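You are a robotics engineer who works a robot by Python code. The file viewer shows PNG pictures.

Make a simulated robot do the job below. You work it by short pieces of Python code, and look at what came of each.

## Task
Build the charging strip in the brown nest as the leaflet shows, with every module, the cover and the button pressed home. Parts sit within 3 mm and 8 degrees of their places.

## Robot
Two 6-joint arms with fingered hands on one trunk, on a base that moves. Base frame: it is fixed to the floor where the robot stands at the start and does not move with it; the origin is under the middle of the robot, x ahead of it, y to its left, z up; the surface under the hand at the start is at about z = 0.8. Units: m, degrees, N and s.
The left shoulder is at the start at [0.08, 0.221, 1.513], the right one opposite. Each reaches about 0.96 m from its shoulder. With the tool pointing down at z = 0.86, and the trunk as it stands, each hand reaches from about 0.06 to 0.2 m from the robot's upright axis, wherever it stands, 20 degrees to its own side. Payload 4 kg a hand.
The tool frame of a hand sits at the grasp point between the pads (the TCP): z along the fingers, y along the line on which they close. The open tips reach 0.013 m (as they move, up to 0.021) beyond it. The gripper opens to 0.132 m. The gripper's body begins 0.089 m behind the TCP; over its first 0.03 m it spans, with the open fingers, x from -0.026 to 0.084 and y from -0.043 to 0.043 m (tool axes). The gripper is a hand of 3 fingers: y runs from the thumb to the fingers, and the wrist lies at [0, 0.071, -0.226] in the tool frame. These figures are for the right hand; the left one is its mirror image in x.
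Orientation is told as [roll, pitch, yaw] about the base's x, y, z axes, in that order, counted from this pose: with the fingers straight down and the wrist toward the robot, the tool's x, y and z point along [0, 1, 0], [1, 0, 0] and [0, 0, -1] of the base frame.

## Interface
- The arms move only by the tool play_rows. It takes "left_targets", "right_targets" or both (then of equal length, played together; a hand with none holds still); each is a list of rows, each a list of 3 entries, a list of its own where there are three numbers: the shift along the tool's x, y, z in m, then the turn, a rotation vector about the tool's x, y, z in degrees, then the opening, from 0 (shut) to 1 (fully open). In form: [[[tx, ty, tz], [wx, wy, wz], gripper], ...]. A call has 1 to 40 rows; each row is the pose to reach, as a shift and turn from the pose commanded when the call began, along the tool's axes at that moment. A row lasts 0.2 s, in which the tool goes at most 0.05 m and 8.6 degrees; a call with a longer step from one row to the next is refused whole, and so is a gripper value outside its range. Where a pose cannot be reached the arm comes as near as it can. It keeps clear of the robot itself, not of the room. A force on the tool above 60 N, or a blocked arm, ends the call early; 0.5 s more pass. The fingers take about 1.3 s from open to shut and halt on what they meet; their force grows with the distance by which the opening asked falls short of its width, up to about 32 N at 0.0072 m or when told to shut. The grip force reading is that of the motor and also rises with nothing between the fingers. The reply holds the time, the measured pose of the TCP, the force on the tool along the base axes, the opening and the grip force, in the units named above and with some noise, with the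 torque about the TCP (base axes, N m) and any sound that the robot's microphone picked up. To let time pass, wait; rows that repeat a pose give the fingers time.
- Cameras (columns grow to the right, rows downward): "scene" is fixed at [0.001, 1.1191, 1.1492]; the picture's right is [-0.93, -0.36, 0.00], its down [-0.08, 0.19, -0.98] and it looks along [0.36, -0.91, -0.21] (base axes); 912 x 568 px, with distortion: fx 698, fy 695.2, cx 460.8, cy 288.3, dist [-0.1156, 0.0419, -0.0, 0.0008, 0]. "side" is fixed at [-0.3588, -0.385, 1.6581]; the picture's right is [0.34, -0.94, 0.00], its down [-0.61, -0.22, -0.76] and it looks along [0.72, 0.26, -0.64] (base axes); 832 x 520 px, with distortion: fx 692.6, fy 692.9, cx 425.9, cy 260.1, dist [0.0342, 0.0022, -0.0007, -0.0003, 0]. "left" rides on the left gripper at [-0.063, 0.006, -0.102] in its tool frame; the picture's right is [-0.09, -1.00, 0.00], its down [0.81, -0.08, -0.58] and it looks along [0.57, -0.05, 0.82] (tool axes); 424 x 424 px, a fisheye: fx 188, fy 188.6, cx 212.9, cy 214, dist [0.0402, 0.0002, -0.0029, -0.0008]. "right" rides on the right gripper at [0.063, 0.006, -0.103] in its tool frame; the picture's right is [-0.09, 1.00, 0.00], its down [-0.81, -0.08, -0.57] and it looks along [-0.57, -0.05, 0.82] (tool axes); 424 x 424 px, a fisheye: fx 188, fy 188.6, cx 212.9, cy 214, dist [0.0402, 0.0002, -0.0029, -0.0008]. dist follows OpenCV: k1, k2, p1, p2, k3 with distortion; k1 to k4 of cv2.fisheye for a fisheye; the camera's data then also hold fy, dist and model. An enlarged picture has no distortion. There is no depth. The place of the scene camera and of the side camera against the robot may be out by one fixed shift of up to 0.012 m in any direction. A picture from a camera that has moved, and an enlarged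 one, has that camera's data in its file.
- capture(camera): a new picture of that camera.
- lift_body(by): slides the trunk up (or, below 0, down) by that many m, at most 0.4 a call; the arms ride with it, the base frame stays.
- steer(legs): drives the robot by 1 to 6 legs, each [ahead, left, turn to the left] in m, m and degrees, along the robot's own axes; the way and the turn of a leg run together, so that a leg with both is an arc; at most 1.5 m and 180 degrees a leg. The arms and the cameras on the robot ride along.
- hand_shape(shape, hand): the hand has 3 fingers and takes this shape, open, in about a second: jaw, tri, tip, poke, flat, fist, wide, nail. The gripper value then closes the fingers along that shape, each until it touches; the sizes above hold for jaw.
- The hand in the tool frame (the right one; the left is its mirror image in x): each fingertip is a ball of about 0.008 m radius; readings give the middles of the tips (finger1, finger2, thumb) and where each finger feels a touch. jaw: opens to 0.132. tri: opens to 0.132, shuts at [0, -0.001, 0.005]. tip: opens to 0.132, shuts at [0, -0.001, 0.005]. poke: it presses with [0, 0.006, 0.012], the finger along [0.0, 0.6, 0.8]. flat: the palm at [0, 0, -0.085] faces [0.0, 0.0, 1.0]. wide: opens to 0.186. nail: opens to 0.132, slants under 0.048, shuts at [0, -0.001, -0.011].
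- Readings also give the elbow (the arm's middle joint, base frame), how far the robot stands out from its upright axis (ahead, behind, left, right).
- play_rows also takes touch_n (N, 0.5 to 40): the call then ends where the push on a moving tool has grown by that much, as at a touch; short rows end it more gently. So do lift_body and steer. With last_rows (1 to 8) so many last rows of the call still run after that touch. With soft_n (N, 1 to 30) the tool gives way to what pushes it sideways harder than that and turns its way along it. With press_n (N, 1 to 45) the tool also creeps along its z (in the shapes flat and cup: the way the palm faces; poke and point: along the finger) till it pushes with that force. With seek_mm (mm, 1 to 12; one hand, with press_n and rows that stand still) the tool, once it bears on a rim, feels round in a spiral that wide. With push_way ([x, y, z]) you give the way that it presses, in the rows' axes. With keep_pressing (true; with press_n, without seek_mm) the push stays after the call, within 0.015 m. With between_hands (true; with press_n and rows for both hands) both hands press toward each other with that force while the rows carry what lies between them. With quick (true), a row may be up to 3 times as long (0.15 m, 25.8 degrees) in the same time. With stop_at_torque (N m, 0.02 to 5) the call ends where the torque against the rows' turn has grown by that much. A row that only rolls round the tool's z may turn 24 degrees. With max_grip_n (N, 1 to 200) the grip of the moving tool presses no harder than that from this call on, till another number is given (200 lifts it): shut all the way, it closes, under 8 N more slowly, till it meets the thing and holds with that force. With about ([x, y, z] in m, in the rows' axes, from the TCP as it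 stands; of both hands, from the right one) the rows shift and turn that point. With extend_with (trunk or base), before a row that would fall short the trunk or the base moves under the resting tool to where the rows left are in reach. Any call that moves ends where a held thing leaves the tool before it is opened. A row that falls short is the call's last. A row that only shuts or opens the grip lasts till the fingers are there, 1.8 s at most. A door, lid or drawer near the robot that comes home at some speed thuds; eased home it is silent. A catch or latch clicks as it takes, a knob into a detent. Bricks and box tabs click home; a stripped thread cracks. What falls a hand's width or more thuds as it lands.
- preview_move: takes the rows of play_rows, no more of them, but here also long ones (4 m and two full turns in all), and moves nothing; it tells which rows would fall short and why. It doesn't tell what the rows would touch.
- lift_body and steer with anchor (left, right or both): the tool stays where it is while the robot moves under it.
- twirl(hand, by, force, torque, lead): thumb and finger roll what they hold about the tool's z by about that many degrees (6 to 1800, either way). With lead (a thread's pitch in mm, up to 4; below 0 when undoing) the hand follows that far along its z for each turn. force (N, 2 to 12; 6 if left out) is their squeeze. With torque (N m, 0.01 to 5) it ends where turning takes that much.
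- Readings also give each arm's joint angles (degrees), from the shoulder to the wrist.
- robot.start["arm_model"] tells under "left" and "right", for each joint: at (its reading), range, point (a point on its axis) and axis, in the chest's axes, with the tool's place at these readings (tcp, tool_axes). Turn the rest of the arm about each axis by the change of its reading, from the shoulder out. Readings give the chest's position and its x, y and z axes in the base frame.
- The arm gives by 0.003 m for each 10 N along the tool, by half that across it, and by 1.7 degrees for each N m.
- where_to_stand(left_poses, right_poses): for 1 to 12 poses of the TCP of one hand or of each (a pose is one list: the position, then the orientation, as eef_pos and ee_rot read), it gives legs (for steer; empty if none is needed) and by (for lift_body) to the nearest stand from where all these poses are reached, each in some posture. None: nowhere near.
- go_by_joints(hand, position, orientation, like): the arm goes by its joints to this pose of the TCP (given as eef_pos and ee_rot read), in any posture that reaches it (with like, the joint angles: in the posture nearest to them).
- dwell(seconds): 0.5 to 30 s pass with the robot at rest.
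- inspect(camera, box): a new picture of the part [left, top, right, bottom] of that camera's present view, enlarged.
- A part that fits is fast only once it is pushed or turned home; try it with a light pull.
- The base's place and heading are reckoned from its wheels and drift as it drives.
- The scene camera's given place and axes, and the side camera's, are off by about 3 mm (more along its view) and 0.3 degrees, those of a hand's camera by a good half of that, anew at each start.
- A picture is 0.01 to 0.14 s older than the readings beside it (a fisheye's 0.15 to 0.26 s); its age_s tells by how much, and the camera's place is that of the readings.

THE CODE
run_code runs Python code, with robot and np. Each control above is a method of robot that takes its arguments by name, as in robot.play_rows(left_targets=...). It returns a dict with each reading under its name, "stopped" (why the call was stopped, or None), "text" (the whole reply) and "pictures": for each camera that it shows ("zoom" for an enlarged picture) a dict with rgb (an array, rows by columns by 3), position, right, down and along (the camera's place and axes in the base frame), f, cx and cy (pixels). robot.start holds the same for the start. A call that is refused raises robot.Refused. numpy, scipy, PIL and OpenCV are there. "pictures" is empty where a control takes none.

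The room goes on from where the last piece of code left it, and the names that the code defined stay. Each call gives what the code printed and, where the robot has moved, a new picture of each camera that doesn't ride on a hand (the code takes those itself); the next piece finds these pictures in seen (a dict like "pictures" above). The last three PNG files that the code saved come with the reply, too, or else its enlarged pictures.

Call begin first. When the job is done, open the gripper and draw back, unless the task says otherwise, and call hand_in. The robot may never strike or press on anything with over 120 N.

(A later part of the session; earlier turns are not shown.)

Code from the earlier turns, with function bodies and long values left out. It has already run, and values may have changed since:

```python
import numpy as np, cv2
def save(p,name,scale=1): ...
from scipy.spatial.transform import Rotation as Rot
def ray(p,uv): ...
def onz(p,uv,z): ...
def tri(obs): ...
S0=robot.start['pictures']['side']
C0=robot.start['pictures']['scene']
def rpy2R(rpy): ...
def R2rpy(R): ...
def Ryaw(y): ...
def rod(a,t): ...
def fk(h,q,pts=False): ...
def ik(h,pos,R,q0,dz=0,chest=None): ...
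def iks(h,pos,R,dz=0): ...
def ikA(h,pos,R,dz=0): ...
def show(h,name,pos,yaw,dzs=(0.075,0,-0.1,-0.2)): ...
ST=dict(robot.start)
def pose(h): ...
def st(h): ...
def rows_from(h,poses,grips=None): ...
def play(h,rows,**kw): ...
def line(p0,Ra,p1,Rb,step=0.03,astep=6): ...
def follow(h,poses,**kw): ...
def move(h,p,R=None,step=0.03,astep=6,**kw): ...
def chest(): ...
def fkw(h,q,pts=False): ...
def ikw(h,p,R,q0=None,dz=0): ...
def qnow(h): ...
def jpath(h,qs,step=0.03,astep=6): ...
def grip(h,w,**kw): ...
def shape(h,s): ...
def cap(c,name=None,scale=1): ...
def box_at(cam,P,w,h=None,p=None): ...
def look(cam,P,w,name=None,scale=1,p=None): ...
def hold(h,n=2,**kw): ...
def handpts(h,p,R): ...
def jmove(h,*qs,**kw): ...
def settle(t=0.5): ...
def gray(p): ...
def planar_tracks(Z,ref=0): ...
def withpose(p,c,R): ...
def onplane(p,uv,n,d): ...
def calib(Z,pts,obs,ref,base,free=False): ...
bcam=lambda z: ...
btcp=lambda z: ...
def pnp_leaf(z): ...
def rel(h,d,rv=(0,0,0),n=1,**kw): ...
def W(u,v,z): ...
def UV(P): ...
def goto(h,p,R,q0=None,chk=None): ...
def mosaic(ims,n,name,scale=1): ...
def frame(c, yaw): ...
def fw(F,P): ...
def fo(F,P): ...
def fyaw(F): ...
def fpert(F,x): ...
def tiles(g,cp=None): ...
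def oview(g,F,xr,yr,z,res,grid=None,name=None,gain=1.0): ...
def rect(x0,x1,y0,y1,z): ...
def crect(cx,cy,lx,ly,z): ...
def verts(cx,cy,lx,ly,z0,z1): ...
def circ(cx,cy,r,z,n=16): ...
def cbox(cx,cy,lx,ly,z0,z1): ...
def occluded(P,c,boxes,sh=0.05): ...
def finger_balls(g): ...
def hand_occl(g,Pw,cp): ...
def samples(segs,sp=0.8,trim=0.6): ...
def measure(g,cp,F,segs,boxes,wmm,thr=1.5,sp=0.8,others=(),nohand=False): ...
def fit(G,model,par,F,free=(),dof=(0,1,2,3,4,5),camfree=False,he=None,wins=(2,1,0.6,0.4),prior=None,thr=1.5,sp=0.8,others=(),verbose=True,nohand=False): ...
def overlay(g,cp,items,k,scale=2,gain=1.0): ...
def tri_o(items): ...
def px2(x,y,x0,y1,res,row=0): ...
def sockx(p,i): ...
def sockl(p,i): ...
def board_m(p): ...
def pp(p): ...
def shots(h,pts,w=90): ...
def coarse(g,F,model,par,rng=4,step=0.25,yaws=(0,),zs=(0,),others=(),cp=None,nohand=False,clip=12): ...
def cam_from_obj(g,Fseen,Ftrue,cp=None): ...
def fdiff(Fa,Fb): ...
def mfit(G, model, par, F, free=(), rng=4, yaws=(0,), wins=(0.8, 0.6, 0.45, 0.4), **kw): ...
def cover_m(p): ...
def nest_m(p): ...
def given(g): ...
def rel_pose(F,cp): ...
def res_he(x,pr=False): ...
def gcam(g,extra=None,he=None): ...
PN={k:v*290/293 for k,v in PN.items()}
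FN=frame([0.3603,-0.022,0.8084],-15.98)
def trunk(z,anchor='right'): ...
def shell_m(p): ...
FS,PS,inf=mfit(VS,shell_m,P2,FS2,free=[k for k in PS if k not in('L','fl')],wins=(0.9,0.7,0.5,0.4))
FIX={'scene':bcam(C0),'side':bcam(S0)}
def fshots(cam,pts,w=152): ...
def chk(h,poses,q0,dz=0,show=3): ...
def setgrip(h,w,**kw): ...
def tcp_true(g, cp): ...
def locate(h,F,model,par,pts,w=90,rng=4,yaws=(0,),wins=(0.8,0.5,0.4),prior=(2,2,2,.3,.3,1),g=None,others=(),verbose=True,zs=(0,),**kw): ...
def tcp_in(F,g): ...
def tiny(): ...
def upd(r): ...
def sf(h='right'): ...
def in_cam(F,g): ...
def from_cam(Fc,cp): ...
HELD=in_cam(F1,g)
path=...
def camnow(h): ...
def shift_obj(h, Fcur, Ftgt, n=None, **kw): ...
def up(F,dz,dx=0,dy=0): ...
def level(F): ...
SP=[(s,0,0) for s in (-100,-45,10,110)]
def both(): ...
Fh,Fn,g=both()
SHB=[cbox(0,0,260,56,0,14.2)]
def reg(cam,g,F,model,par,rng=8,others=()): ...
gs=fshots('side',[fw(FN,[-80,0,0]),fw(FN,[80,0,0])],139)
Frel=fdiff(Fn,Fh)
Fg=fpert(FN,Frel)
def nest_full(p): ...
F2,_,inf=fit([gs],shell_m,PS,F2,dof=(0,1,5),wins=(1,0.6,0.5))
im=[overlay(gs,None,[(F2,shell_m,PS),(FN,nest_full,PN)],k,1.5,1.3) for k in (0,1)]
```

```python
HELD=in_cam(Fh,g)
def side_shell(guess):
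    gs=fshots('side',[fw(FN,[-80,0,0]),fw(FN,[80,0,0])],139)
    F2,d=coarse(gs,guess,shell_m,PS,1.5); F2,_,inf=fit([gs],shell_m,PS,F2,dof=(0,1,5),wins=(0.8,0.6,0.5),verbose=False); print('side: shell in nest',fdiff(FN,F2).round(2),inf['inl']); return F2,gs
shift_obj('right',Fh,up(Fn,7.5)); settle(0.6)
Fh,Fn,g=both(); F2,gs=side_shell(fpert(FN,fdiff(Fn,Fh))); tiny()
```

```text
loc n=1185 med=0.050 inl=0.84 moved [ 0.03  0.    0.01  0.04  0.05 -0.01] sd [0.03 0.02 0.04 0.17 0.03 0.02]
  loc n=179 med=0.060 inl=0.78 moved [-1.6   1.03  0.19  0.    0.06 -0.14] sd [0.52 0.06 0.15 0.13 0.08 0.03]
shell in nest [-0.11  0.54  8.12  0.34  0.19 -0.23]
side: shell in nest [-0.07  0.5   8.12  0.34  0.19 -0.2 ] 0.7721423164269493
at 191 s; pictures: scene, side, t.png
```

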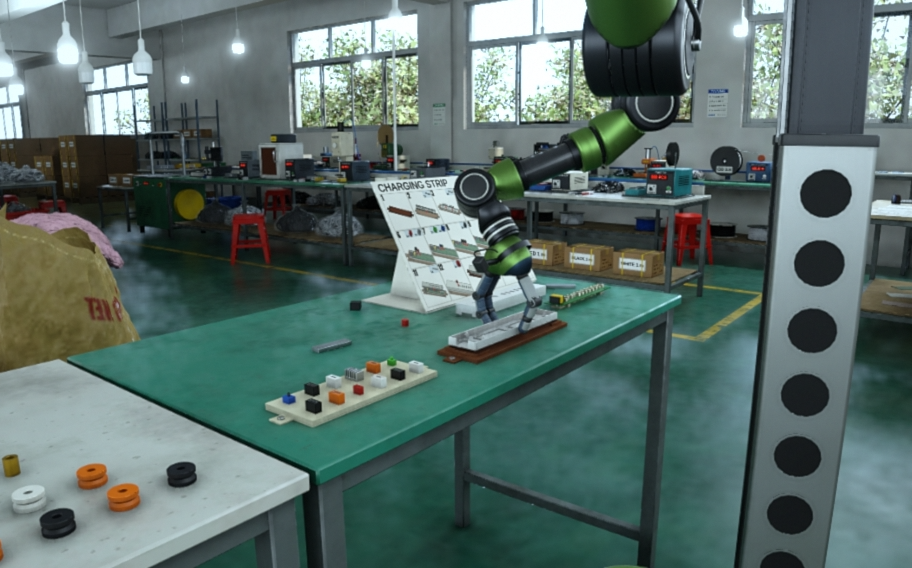

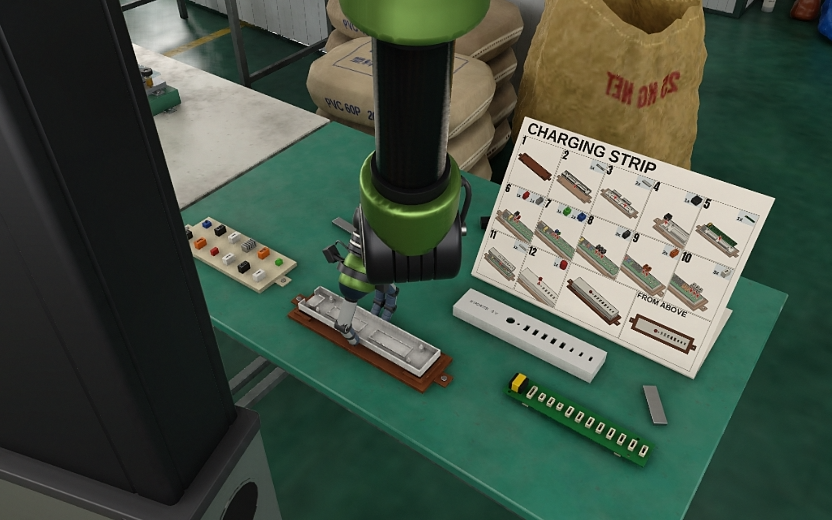

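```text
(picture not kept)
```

```python
HELD=in_cam(Fh,g)
rel('right',FN[1]@np.array([0.05,-0.4,-1.2])*1e-3,[0,0,0.22]); settle(0.6)
Fh,Fn,g=both(); F2,gs=side_shell(fpert(FN,fdiff(Fn,Fh))); tiny()
```

```text
loc n=1183 med=0.050 inl=0.83 moved [-0.02  0.    0.01  0.01 -0.    0.  ] sd [0.03 0.02 0.04 0.17 0.03 0.02]
  loc n=211 med=0.064 inl=0.73 moved [ 0.56  1.8   0.03 -0.    0.02 -0.02] sd [0.53 0.06 0.15 0.13 0.08 0.03]
shell in nest [-0.83  0.33  7.31  0.29  0.08  0.3 ]
side: shell in nest [-0.64  0.4   7.31  0.29  0.08  0.29] 0.7022727272727273
at 192 s; pictures: scene, side, t.png
```

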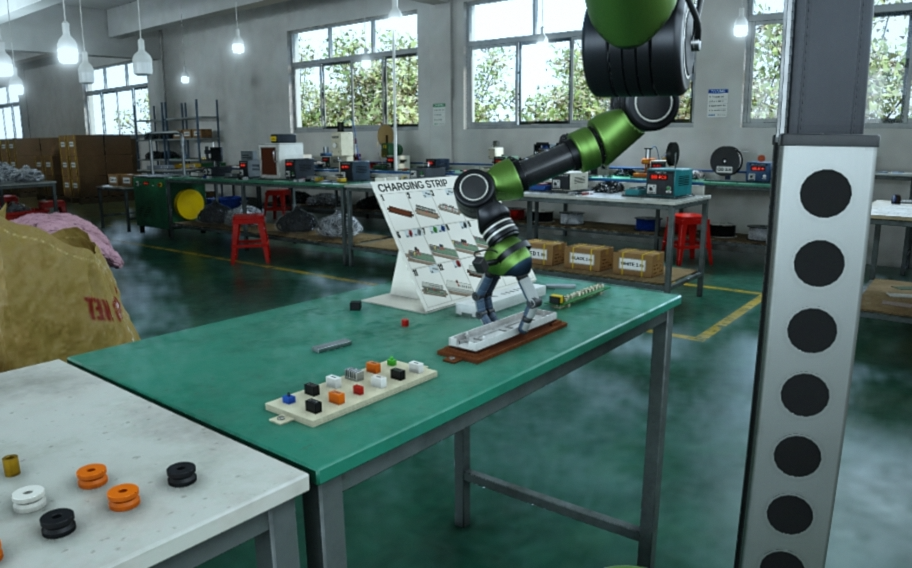

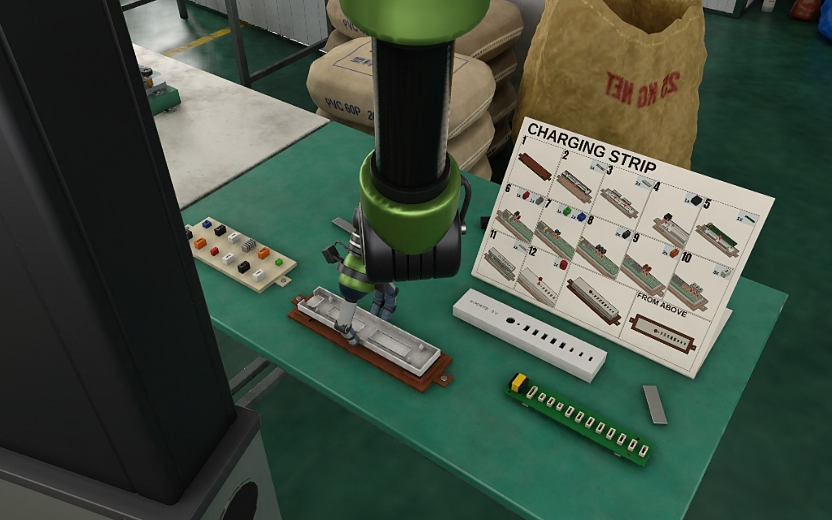

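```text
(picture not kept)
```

```python
def align(h,meas,zt,tol=(0.2,0.2),rtol=(0.6,0.3,0.08),maxit=12,first=None,est0=None,zamp=0.7):
    # meas() -> (Fheld,Ftarget); drives the held frame to zt mm above the target frame
    Ep=[] if est0 is None else [np.array(est0[:3],float)]; Er=[] if est0 is None else [np.array(est0[3:],float)]; sgn=1; newr=True
    for it in range(maxit):
        Fh,Ft=first if (it==0 and first is not None) else meas()
        d=fdiff(Ft,Fh); Ep.append(d[:3].copy())
        if newr: Er.append(d[3:].copy())
        okr=(np.abs(d[3:])<=rtol).all(); okp=(np.abs(d[:2])<=tol).all() and abs(d[2]-zt)<zamp+1.0
        print('  align',it,d.round(2))
        if okr and okp: return Fh,Ft,True
        ep=np.mean(Ep[-4:],0); dp=np.array([-ep[0],-ep[1],zt-ep[2]])
        if np.linalg.norm(dp)<1.3: dp[2]=(1.3 if ep[2]<zt else -1.3)
        dr=np.zeros(3)
        if not okr:
            dr=-np.mean(Er[-4:],0)
            if np.linalg.norm(dr)<0.15: dr[0]+=0.2*sgn; sgn=-sgn
        newr=not okr
        Fc=fpert(Ft,np.r_[d[:3],0,0,0]); shift_obj(h,Fc,fpert(Fc,np.r_[dp,dr]))
        big=np.linalg.norm(dp)>5 or np.linalg.norm(dr)>2
        Ep=[] if big else [e+dp for e in Ep]; Er=[] if np.linalg.norm(dr)>2 else [e+dr for e in Er]
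        if not Er: newr=True
    return Fh,Ft,False
def m_shell():
    global HELD
    settle(0.5); Fh=from_cam(HELD,camnow('right')); g=shots('right',[fw(Fh,p) for p in SP]+[fw(FN,p) for p in((-100,35,0),(-100,-35,0),(-50,40,0),(-50,-40,0))],90)
    Fh,_=locate('right',Fh,shell_m,PS,None,g=g,rng=0,prior=(2,2,2,2,2,2),verbose=False); HELD=in_cam(Fh,g)
    Fn,_=locate('right',FN,nest_m,PN,None,g=g,rng=3,others=[(Fh,SHB)],wins=(1.0,0.7,0.5),prior=(2,2,1,.15,.15,1),verbose=False)
    F2,gs=side_shell(fpert(FN,fdiff(Fn,Fh))); d=fdiff(Fn,Fh); d2=fdiff(FN,F2); d[0]=d2[0]; d[5]=(d[5]+d2[5])/2
    return fpert(Fn,d),Fn
Fh,Fn,ok=align('right',m_shell,7.2,first=(Fh,Fn),est0=[0,-0.1,7,0,0,0.11]); print(ok); tiny()
```

```text
align 0 [-0.83  0.33  7.31  0.29  0.08  0.3 ]
side: shell in nest [ 0.43 -0.01  7.55  0.2  -0.39  0.28] 0.7602118003025718
  align 1 [ 0.43 -0.06  7.55  0.2  -0.39  0.27]
side: shell in nest [-0.36  0.23  6.32 -0.22 -0.23 -0.15] 0.7301587301587301
  align 2 [-0.36  0.1   6.32 -0.22 -0.23 -0.16]
side: shell in nest [ 0.09  0.36  7.99 -0.17 -0.25 -0.15] 0.6850870552611658
  align 3 [ 0.09  0.29  7.99 -0.17 -0.25 -0.15]
side: shell in nest [ 0.6  -0.39  7.18 -0.15 -0.24 -0.15] 0.7760180995475113
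  align 4 [ 0.6   0.11  7.17 -0.15 -0.24 -0.14]
side: shell in nest [ 0.22 -0.39  7.97 -0.16 -0.25 -0.15] 0.7336874051593323
  align 5 [ 0.22 -0.49  7.97 -0.16 -0.25 -0.14]
side: shell in nest [ 0.46  0.25  7.23  0.15  0.05 -0.11] 0.7750943396226415
  align 6 [ 0.46  0.23  7.23  0.15  0.05 -0.13]
side: shell in nest [ 0.34  0.16  7.96 -0.21  0.33  0.37] 0.750375939849624
  align 7 [ 0.34  0.19  7.96 -0.21  0.33  0.36]
side: shell in nest [-0.21  0.04  7.19 -0.15  0.34  0.37] 0.753393665158371
  align 8 [-0.21 -0.02  7.19 -0.15  0.34  0.36]
side: shell in nest [-0.01  0.54  7.76  0.1  -0.14 -0.14] 0.7482993197278912
  align 9 [-0.01  0.44  7.76  0.1  -0.14 -0.15]
side: shell in nest [-0.57  0.35  7.08  0.15 -0.15 -0.15] 0.7463933181473045
  align 10 [-0.57  0.25  7.08  0.15 -0.15 -0.15]
side: shell in nest [ 0.52 -0.1   8.42  0.07 -0.14 -0.14] 0.7484848484848485
  align 11 [ 0.52 -0.15  8.42  0.07 -0.14 -0.14]
False
at 204 s; pictures: scene, side, t.png
```

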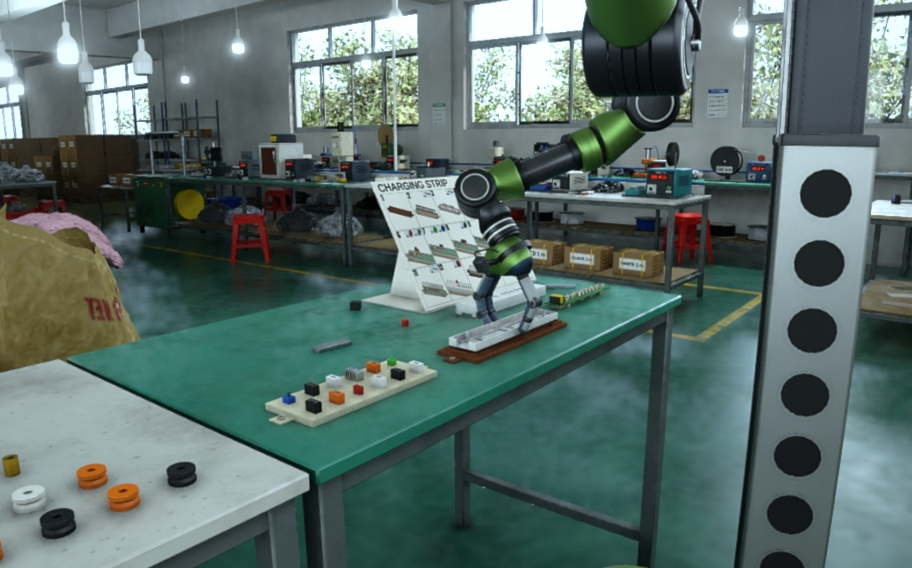

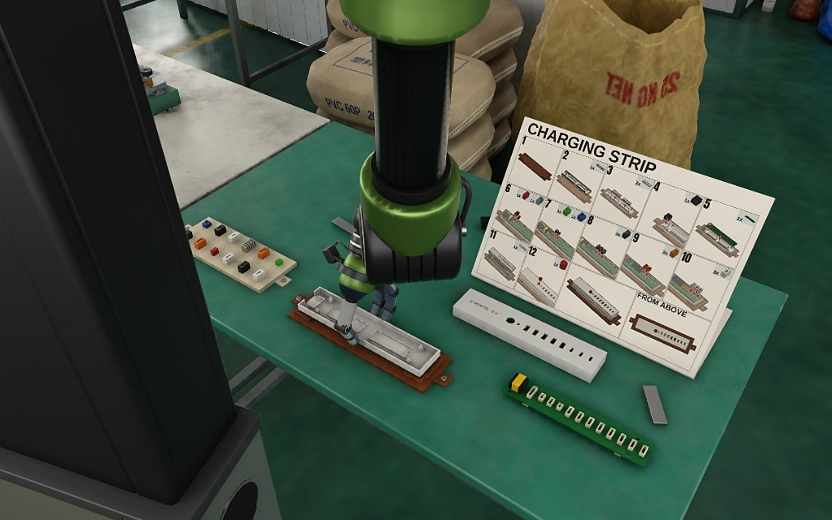

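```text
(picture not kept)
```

```python
Fh,Fn=m_shell(); print(fdiff(Fn,Fh).round(2))
r=hold('right',8,press_n=4); print([l for l in r['text'].split('\n') if not l.startswith(('left','right_j','right_el','right_f'))]); sf()
Fh,Fn=m_shell(); print(fdiff(Fn,Fh).round(2)); sf(); tiny()
```

```text
side: shell in nest [-0.27 -0.41  7.12  0.12 -0.09 -0.11] 0.7819833459500378
[-0.27 -0.45  7.12  0.12 -0.09 -0.12]
['time_s: 206.4', 'right_eef_pos: [0.3602, -0.0229, 0.8222]', 'right_ee_rot: [0.4, -0.2, -16.0]', 'right_mean force: [0.08, -0.01, 0.28]', 'right_moment: [0.0, -0.02, 0.0]', 'right_opening: 0.051', 'right_grasp_force: 14.8', 'right_shape: jaw', 'right_touch: [[0.0127, 0.0282, 0.0048], [-0.0127, 0.0284, 0.0054], [0.0009, -0.0269, 0.0046]]', "right joints allow a turn about the tool's z of: [120.0, -220.0]", 'trunk travel left (down, up): [-0.839, 0.001]', 'robot x, y, heading: [-0.0006, -0.0008, -0.3]', 'stands out: [0.491, 0.29, 0.828, 0.315]', 'chest position: [0.0018, 0.001, 1.5845]', 'chest axes: [[1.0, -0.0001, -0.0009], [0.0001, 1.0, -0.0014], [0.0009, 0.0014, 1.0]]']
  pos [ 0.3602 -0.0229  0.8222] F [-1.4, -0.6, 4.6] M [0.0, -0.02, 0.0] op 0.051 gf 14.8 touch [[0.0127, 0.0282, 0.0048], [-0.0127, 0.0284, 0.0054], [0.0009, -0.0269, 0.0046]]
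side: shell in nest [-0.19 -0.09  0.18 -0.    0.01 -0.09] 0.7377173091458806
[-0.19 -0.1   0.18 -0.    0.01 -0.1 ]
  pos [ 0.3603 -0.023   0.8222] F [-0.2, 0.4, 3.6] M [0.04, 0.02, -0.01] op 0.051 gf 15.3 touch [[0.0122, 0.0283, 0.005], [-0.0122, 0.028, 0.0047], [0.0, -0.0286, 0.0038]]
at 207 s; pictures: scene, side, t.png
```

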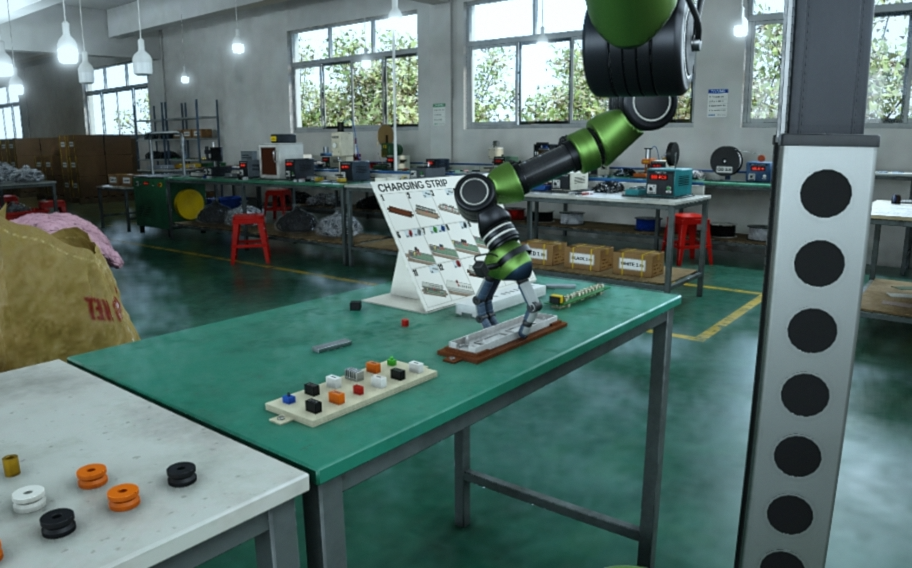

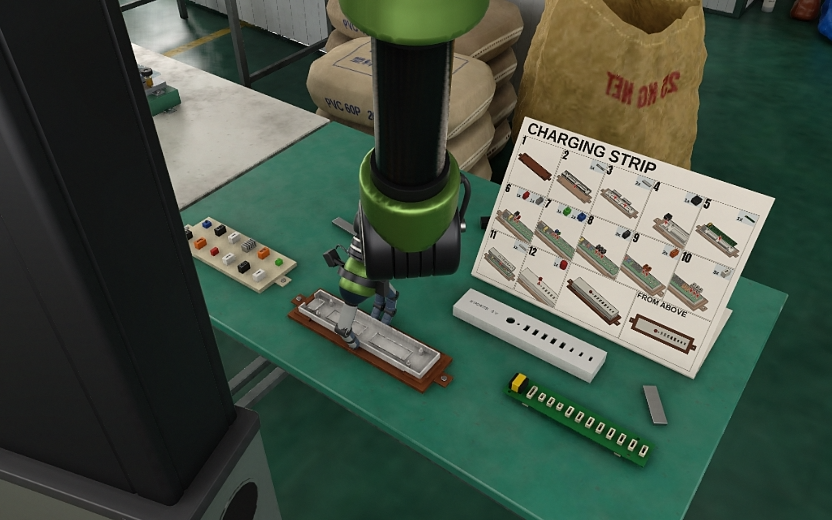

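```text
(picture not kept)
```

```python
FSn=fpert(FN,fdiff(Fn,Fh))
setgrip('right',0.068); sf(); rel('right',[0,0,0.04],n=3); setgrip('right',0.11)
pw=onz(S0,(346,225),0.806)+(FIX['side'][0]-S0['position']); print(pw)
path=line(*pose('right'),np.array([0.42,0.02,0.875]),Ryaw(-70))+line(np.array([0.42,0.02,0.875]),Ryaw(-70),np.array([0.50,0.07,0.89]),Ryaw(-115))
Qs=chk('right',path,qnow('right'),0,5)
follow('right',path); trunk(1.40)
goto('right',pw+[0,0,0.075],Ryaw(-115)); st('right'); settle(0.6)
g1=shots('right',[pw],130); FW1=frame(pw,-25); oview(g1,FW1,(-50,50),(-25,25),0,0.1,10,'a.png')
```

```text
pos [ 0.3604 -0.0228  0.8221] F [0.7, -0.2, -0.5] M [-0.04, 0.0, 0.01] op 0.0679 gf 0.0 touch None
[0.631 0.14  0.806]
[ 0.368 -0.02   0.861] [  0.  -0. -21.] [ -26.    6.    0.   69.   29. -102.   47.] 0.0
[0.397 0.002 0.869] [  0.  -0. -48.] [-25.   7.   0.  69.  38. -89.  68.] 0.0
[0.43  0.026 0.877] [  0.   0. -76.] [-26.   7.   0.  69.  41. -72.  90.] 0.0
[0.48  0.058 0.886] [   0.    0. -104.] [-29.  12.   0.  65.  36. -53. 117.] 0.0
right [0.6296 0.1398 0.8798] [-0.1, 0.1, -115.2] F [-0.1, -0.5, -0.6] M [0.01, 0.01, 0.01] op 0.1096 gf 0.0 q [-29.6, 36.2, 0.0, 58.0, 24.9, -61.9, 139.4] ch [0.003, 0.0016, 1.3999]
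at 222 s; pictures: scene, side, a.png
```

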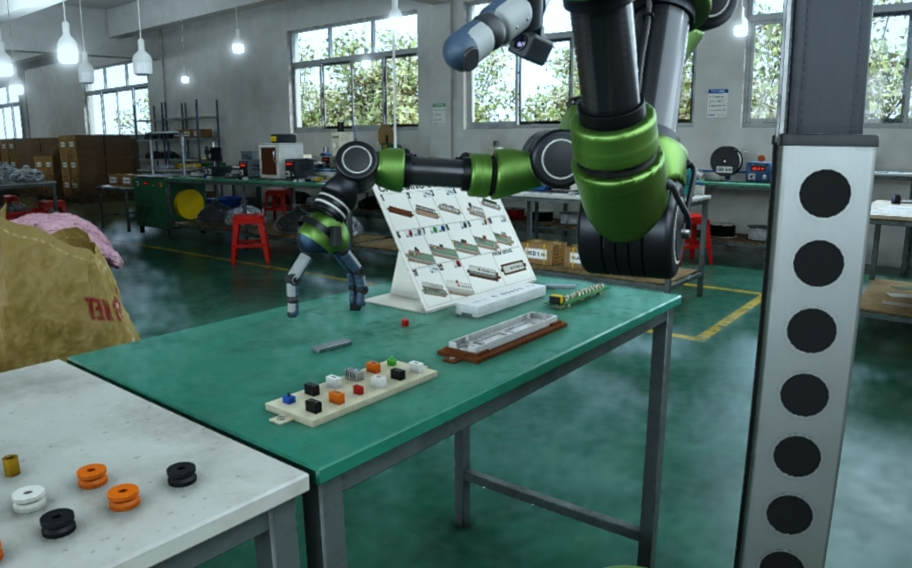

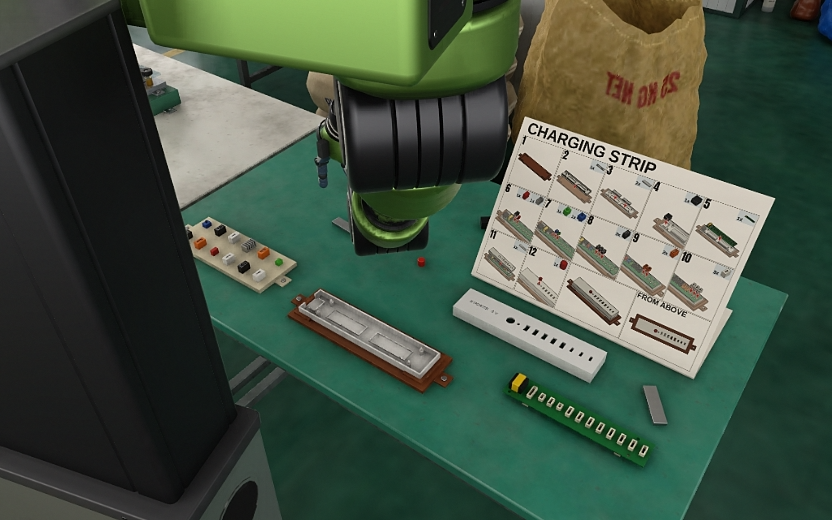

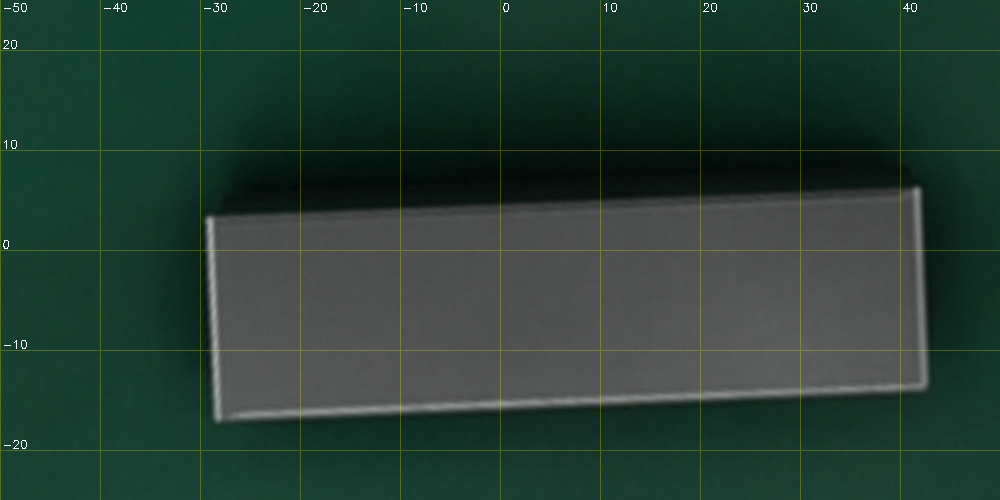

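```python
def box_m(p):  # origin at the top centre
    sg=crect(0,0,p['a'],p['b'],0)
    if not p.get('toponly'): sg+=crect(0,0,p['a'],p['b'],-p['h'])+verts(0,0,p['a'],p['b'],0,-p['h'])
    return sg,[cbox(0,0,p['a'],p['b'],-p['h'],0)]+p.get('extra',[])
PW=dict(a=70.6,b=20.2,h=6.5,toponly=True)
FW1=frame(fw(FW1,[6.7,-5.2,1]),-25+2.45)
FW1,g=locate('right',FW1,box_m,PW,None,g=g1,rng=2,prior=(2,2,2,.1,.1,1)); print(FW1[0],fyaw(FW1))
Rg=Ryaw(fyaw(FW1)-90); goto('right',np.r_[FW1[0][:2],0.835],Rg); setgrip('right',0.084)
F1,g=locate('right',FW1,box_m,PW,[(0,0,0),(-25,0,0),(25,0,0)],w=130,prior=(2,2,2,.1,.1,1)); t,Rr=tcp_in(F1,g); print(t,Rr[:,1],F1[0])
rel('right',F1[1]@np.array([-t[0]-1,-t[1],-10])*1e-3); rel('right',[0,0,-0.014],n=7,touch_n=2); sf()
F1,g=locate('right',F1,box_m,PW,[(0,0,0),(-25,0,0),(25,0,0)],w=130,prior=(2,2,2,.1,.1,1)); print(tcp_in(F1,g)[0])
save(overlay(g,None,[(F1,box_m,PW)],0,1.5,1.3),'a.png')
```

```text
loc n=166 med=0.021 inl=0.99 moved [ 0.05  0.77  1.37  0.    0.   -0.06] sd [0.11 0.18 0.45 0.1  0.1  0.19]
[0.6242 0.1358 0.8084] -22.60886211103156
  loc n=166 med=0.032 inl=0.99 moved [-0.66  1.89 -0.17  0.01  0.    0.11] sd [0.08 0.14 0.27 0.1  0.1  0.16]
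[ 0.4531  0.1647 28.2432] [1.     0.0005 0.0011] [0.6262 0.1357 0.8082]
STOPPED: stopped in row 7 (right hand): the force on the tool changed by as much as was asked; the commanded pose now lies on the row's line, as far along as the tool go
  pos [0.6257 0.1364 0.8143] F [-0.2, 0.4, 0.5] M [-0.05, 0.02, 0.02] op 0.0843 gf 0.1 touch None
  loc n=166 med=0.032 inl=0.99 moved [ 0.39 -1.58 -0.5   0.01  0.01 -0.02] sd [0.09 0.14 0.23 0.1  0.1  0.15]
[-1.4498 -0.6489  6.4504]
at 228 s; pictures: scene, side, a.png
```

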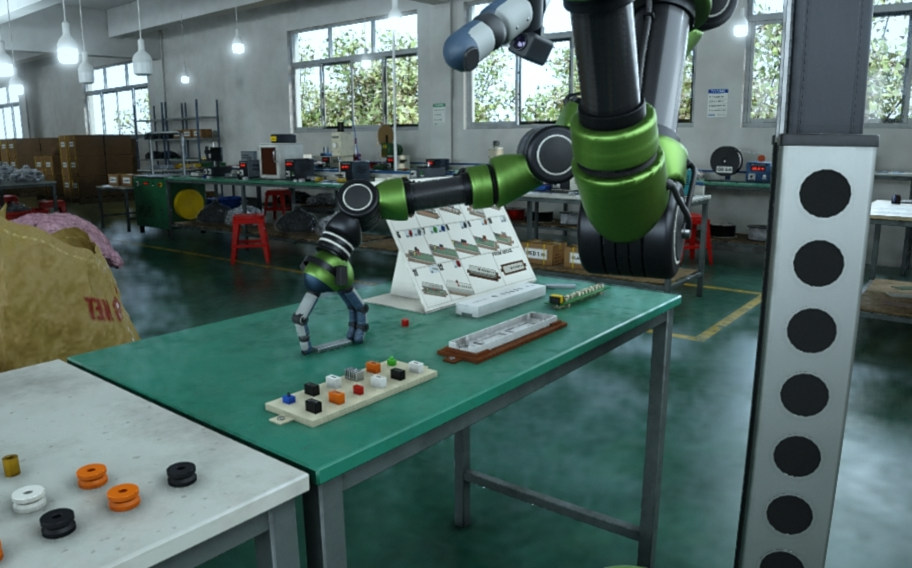

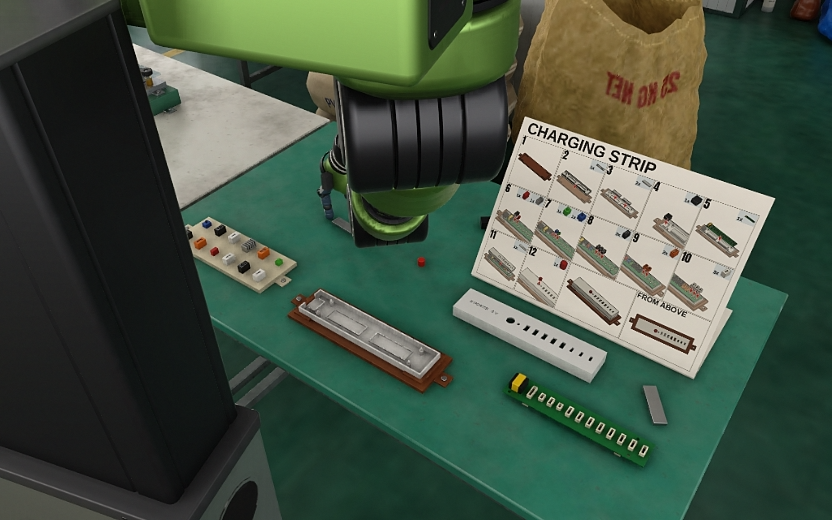

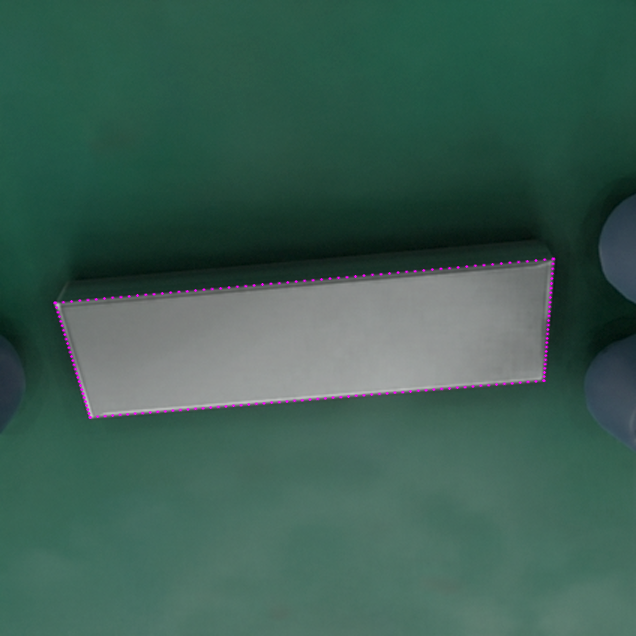

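```python
grip('right',0.0,max_grip_n=12); hold('right',3); sf(); print(ST['right_fingertips'])
rel('right',[0,0,0.008],n=3); rel('right',[0,0,0.03],n=4); settle(1); sf(); print(ST['right_mean force'])
Fg=(F1[0]+[0,0,0.038],F1[1]); WP=[(0,0,0),(-25,0,0),(25,0,0)]
F1,g=locate('right',Fg,box_m,PW,WP,w=130,prior=(2,2,2,3,3,3),yaws=(-2,-1,0,1,2),wins=(1.2,0.8,0.5,0.4)); print(tcp_in(F1,g)[0]); HELD=in_cam(F1,g)
z=look('scene',F1[0]+[0,0,0.005],152,p=withpose(C0,*FIX['scene']))
save(np.hstack([overlay(g,None,[(F1,box_m,PW)],0,1,1.3),z['rgb'][72:496]]),'a.png')
```

```text
pos [0.6254 0.1374 0.8153] F [0.4, -0.6, 1.7] M [-0.03, 0.01, -0.02] op 0.064 gf 12.1 touch [[0.0109, 0.0348, 0.0063], [-0.0098, 0.036, 0.007], [-0.0002, -0.035, 0.0072]]
[[0.0125, 0.0406, 0.0046], [-0.0126, 0.0409, 0.0051], [-0.0005, -0.0402, 0.0046]]
  pos [0.6257 0.1374 0.8523] F [0.1, -0.7, -0.6] M [0.03, 0.01, -0.03] op 0.0552 gf 12.0 touch [[0.0111, 0.0307, 0.0052], [-0.0097, 0.0291, 0.006], [0.0007, -0.0391, 0.0142]]
[-0.11, 0.12, -0.86]
  loc n=99 med=0.038 inl=0.98 moved [ 1.03  2.42 -0.75  2.41 -2.47 -0.65] sd [1.87 0.86 1.56 1.4  1.76 0.99]
[-2.5143 -1.783   6.9159]
at 236 s; pictures: scene, side, a.png
```

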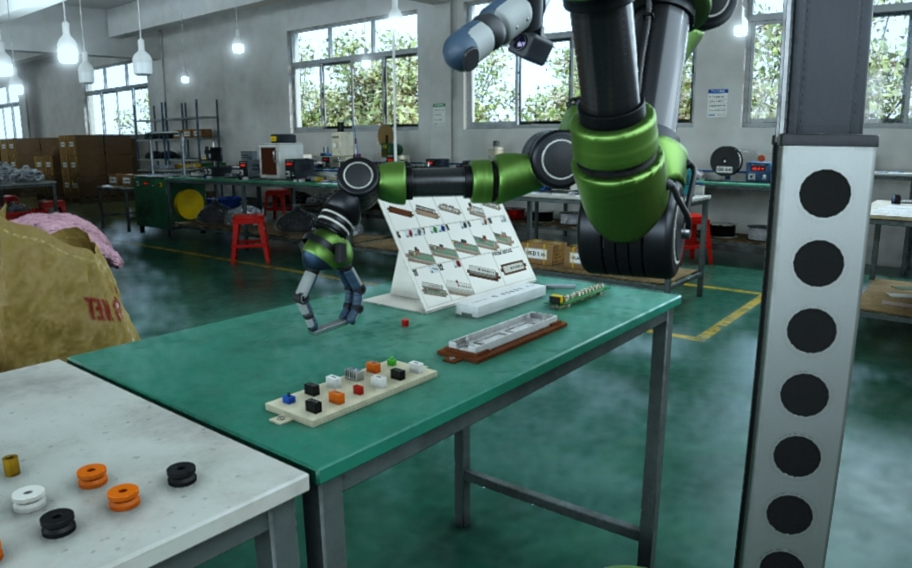

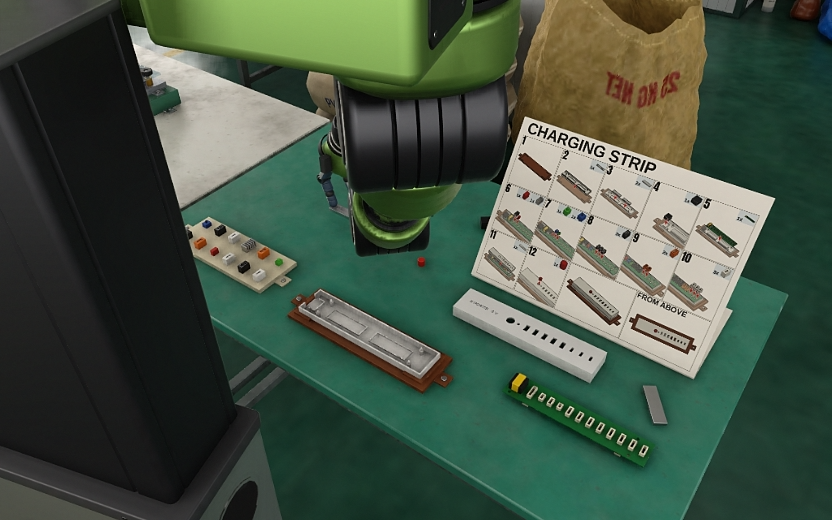

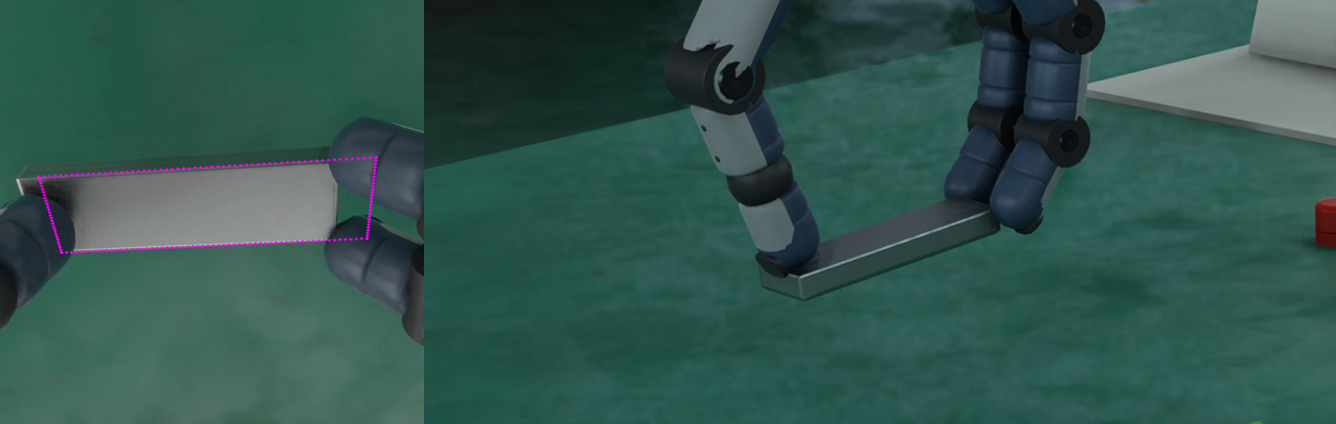

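```python
rel('right',[0,0,-0.02],n=4); sf(); rel('right',[0,0,-0.018],n=9,touch_n=2.5); sf()
setgrip('right',0.088); sf(); rel('right',[0,0,0.02],n=2)
F1,g=locate('right',FW1,box_m,PW,WP,w=130,rng=10,prior=(2,2,2,.1,.1,3),yaws=(-4,-2,0,2,4),wins=(1.2,0.8,0.5,0.4)); FW1=F1
z=look('scene',F1[0]+[0,0,0.005],152,p=withpose(C0,*FIX['scene']))
save(np.hstack([overlay(g,None,[(F1,box_m,PW)],0,1,1.3),z['rgb'][72:496]]),'a.png')
```

```text
pos [0.6245 0.1356 0.831 ] F [0.7, 0.4, 0.4] M [0.0, -0.03, -0.01] op 0.0552 gf 11.1 touch [[0.0112, 0.0299, 0.006], [-0.0087, 0.0305, 0.0066], [0.0012, -0.0387, 0.0139]]
STOPPED: stopped in row 9 (right hand): the force on the tool changed by as much as was asked; the commanded pose now lies on the row's line, as far along as the tool go
  pos [0.6259 0.1375 0.8194] F [0.0, 0.8, -0.5] M [0.03, -0.01, -0.01] op 0.0554 gf 11.9 touch [[0.0113, 0.0322, 0.0075], [-0.009, 0.0317, 0.008], [0.0011, -0.0383, 0.0131]]
  pos [0.6248 0.137  0.8193] F [0.5, 0.6, -0.7] M [0.02, 0.0, -0.04] op 0.0877 gf 0.1 touch None
  loc n=166 med=0.029 inl=1.00 moved [-3.95  1.53 -0.03  0.01  0.    1.29] sd [0.1  0.14 0.3  0.1  0.1  0.16]
at 243 s; pictures: scene, side, a.png
```

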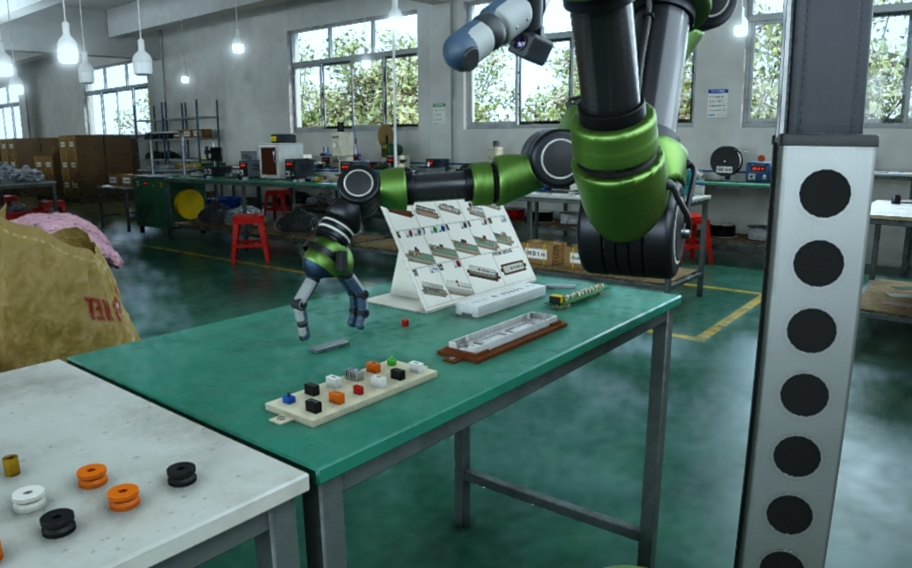

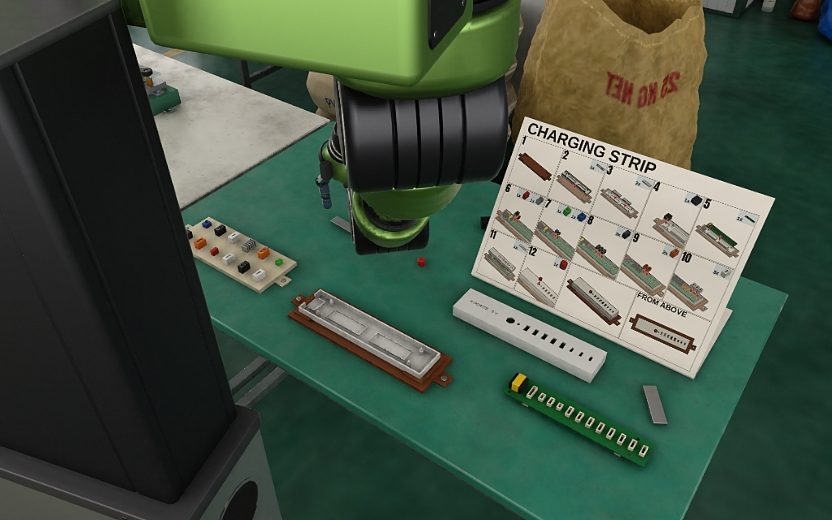

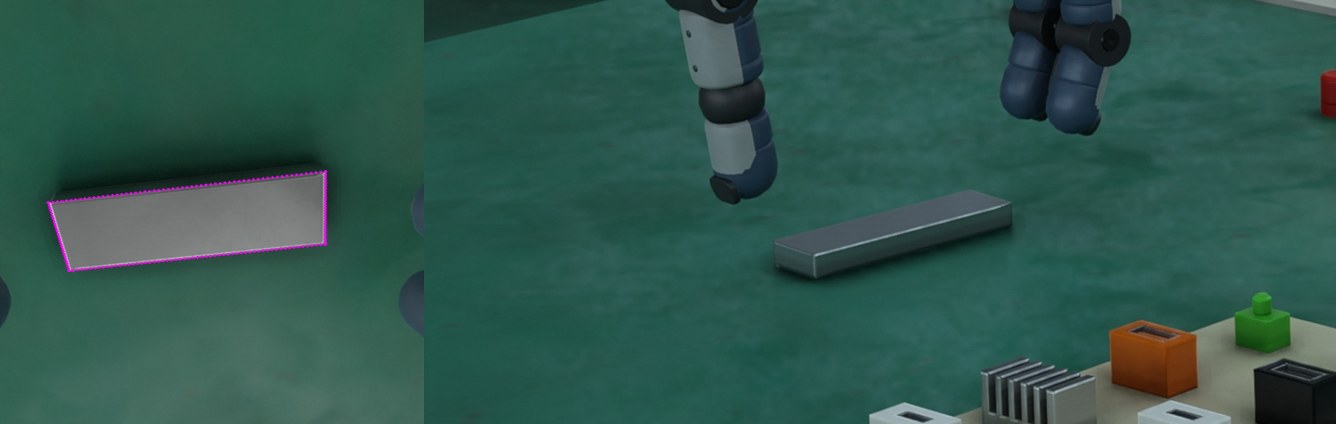

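```python
t,Rr=tcp_in(F1,g); print(t)
rel('right',F1[1]@np.array([-t[0]+0.5,-t[1],-17])*1e-3,[0,0,(fyaw(F1)-90-ST['right_ee_rot'][2]+180)%360-180],n=2); setgrip('right',0.080)
hold('right',8,press_n=5); sf()
F1,g=locate('right',F1,box_m,PW,WP,w=130,prior=(2,2,2,.1,.1,1)); print(tcp_in(F1,g)[0])
play('right',[[[0,0,0],[0,0,0],0.0]]*8,max_grip_n=5,press_n=5); sf(); print(ST['right_fingertips'])
rel('right',[0,0,0.010],n=4); settle(1); sf(); settle(3); sf()
z=look('scene',F1[0]+[0,0,0.005],152,p=withpose(C0,*FIX['scene'])); z2=look('right',F1[0]+[0,0,0.01],130)
save(np.hstack([z2['rgb'],z['rgb'][72:496]]),'a.png')
```

```text
[ 3.3319 -1.8236 30.7232]
  pos [0.6286 0.1394 0.8139] F [-0.8, -0.8, 4.6] M [-0.22, 0.13, -0.08] op 0.0793 gf 0.0 touch [[0.011, 0.0507, 0.014], [-0.0122, 0.0498, 0.0142], [-0.0012, -0.0544, 0.0129]]
  loc n=160 med=0.035 inl=0.98 moved [-1.64  0.92  0.05  0.01  0.01  0.1 ] sd [0.09 0.14 0.24 0.1  0.1  0.15]
[0.8508 0.3645 5.8885]
  pos [0.629  0.1394 0.8142] F [-0.2, -0.2, 4.9] M [-0.05, 0.04, -0.02] op 0.0651 gf 5.3 touch [[0.011, 0.0406, 0.01], [-0.0109, 0.0389, 0.0087], [-0.0005, -0.0355, 0.0072]]
[[0.0125, 0.0421, 0.0039], [-0.012, 0.0431, 0.0051], [-0.0003, -0.04, 0.0041]]
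  pos [0.626  0.1382 0.8223] F [0.2, -0.2, 1.7] M [0.0, -0.01, 0.01] op 0.046 gf 5.1 touch [[0.0067, 0.0326, 0.0144], [-0.0069, 0.0334, 0.0144], [-0.0007, -0.0314, 0.0137]]
  pos [0.626  0.1383 0.8222] F [-0.3, 0.4, 1.8] M [-0.01, 0.0, -0.01] op 0.0 gf 4.8 touch None
at 255 s; pictures: scene, side, a.png
```

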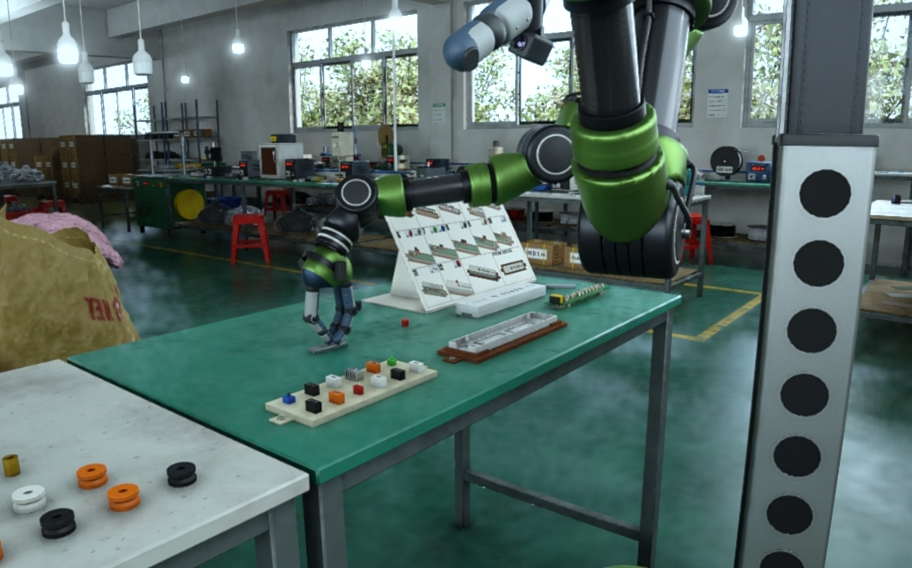

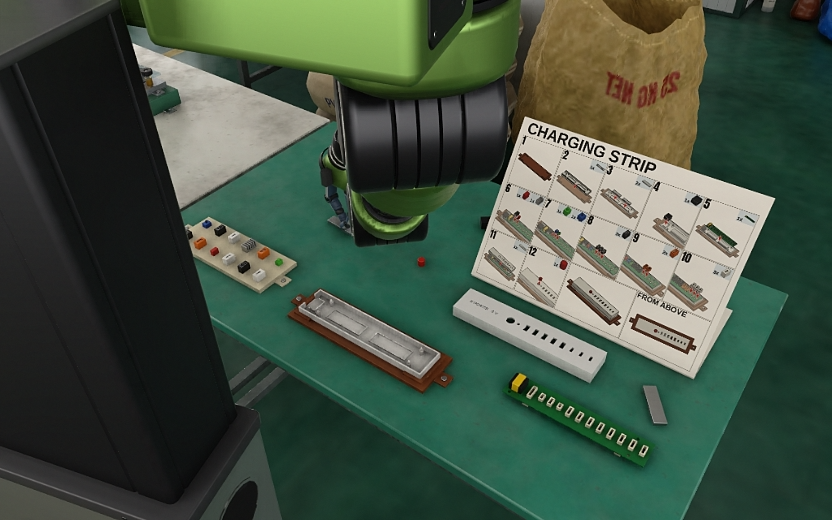

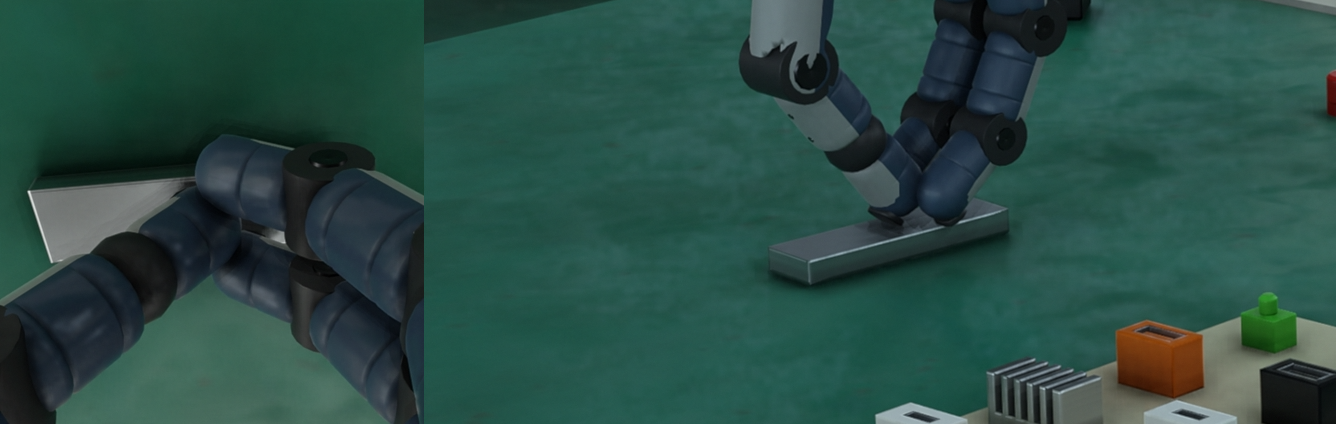

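```python
rel('right',[0,0,0.04],n=3); move('right',[0.58,0.12,0.93])
q,e=ikw('right',np.array([0.60,0.13,0.92]),Ryaw(158),[-35,30,0,65,-30,-70,-125]); print(q,e)
P,Q=jpath('right',[q]); print(min(handpts('right',p,R)[:,2].min() for p,R in P), np.min([p for p,R in P],0),np.max([p for p,R in P],0))
follow('right',P); shape('right','nail'); setgrip('right',0.034)
goto('right',np.r_[F1[0][:2],0.835],Ryaw(fyaw(F1)+180))
F1,g=locate('right',F1,box_m,PW,WP,w=130,rng=8,prior=(2,2,2,.1,.1,3),yaws=(-2,0,2),wins=(1.2,0.8,0.5,0.4)); t,Rr=tcp_in(F1,g); print(t,Rr[:,1]); FW1=F1
save(overlay(g,None,[(F1,box_m,PW)],0,1.3,1.3),'a.png')
```

```text
STOPPED: stopped in row 3 (right hand): the held thing left the tool; the commanded pose is now the measured one
  >> stopped in row 3 (right hand): the held thing left the tool; the commanded pose is now the measured one
[ -39.5425   35.625     0.       65.4199  -34.827   -81.1898 -119.1803] 4.126093281474893e-12
0.8872968470694168 [0.5884 0.0953 0.9195] [0.7144 0.2143 0.9964]
  loc n=166 med=0.059 inl=0.99 moved [-5.46 -4.73 -0.54  0.   -0.02 -0.29] sd [0.16 0.06 0.35 0.1  0.1  0.14]
[ 6.2641  2.9549 26.9984] [ 0.0025 -1.     -0.0006]
at 272 s; pictures: scene, side, a.png
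```

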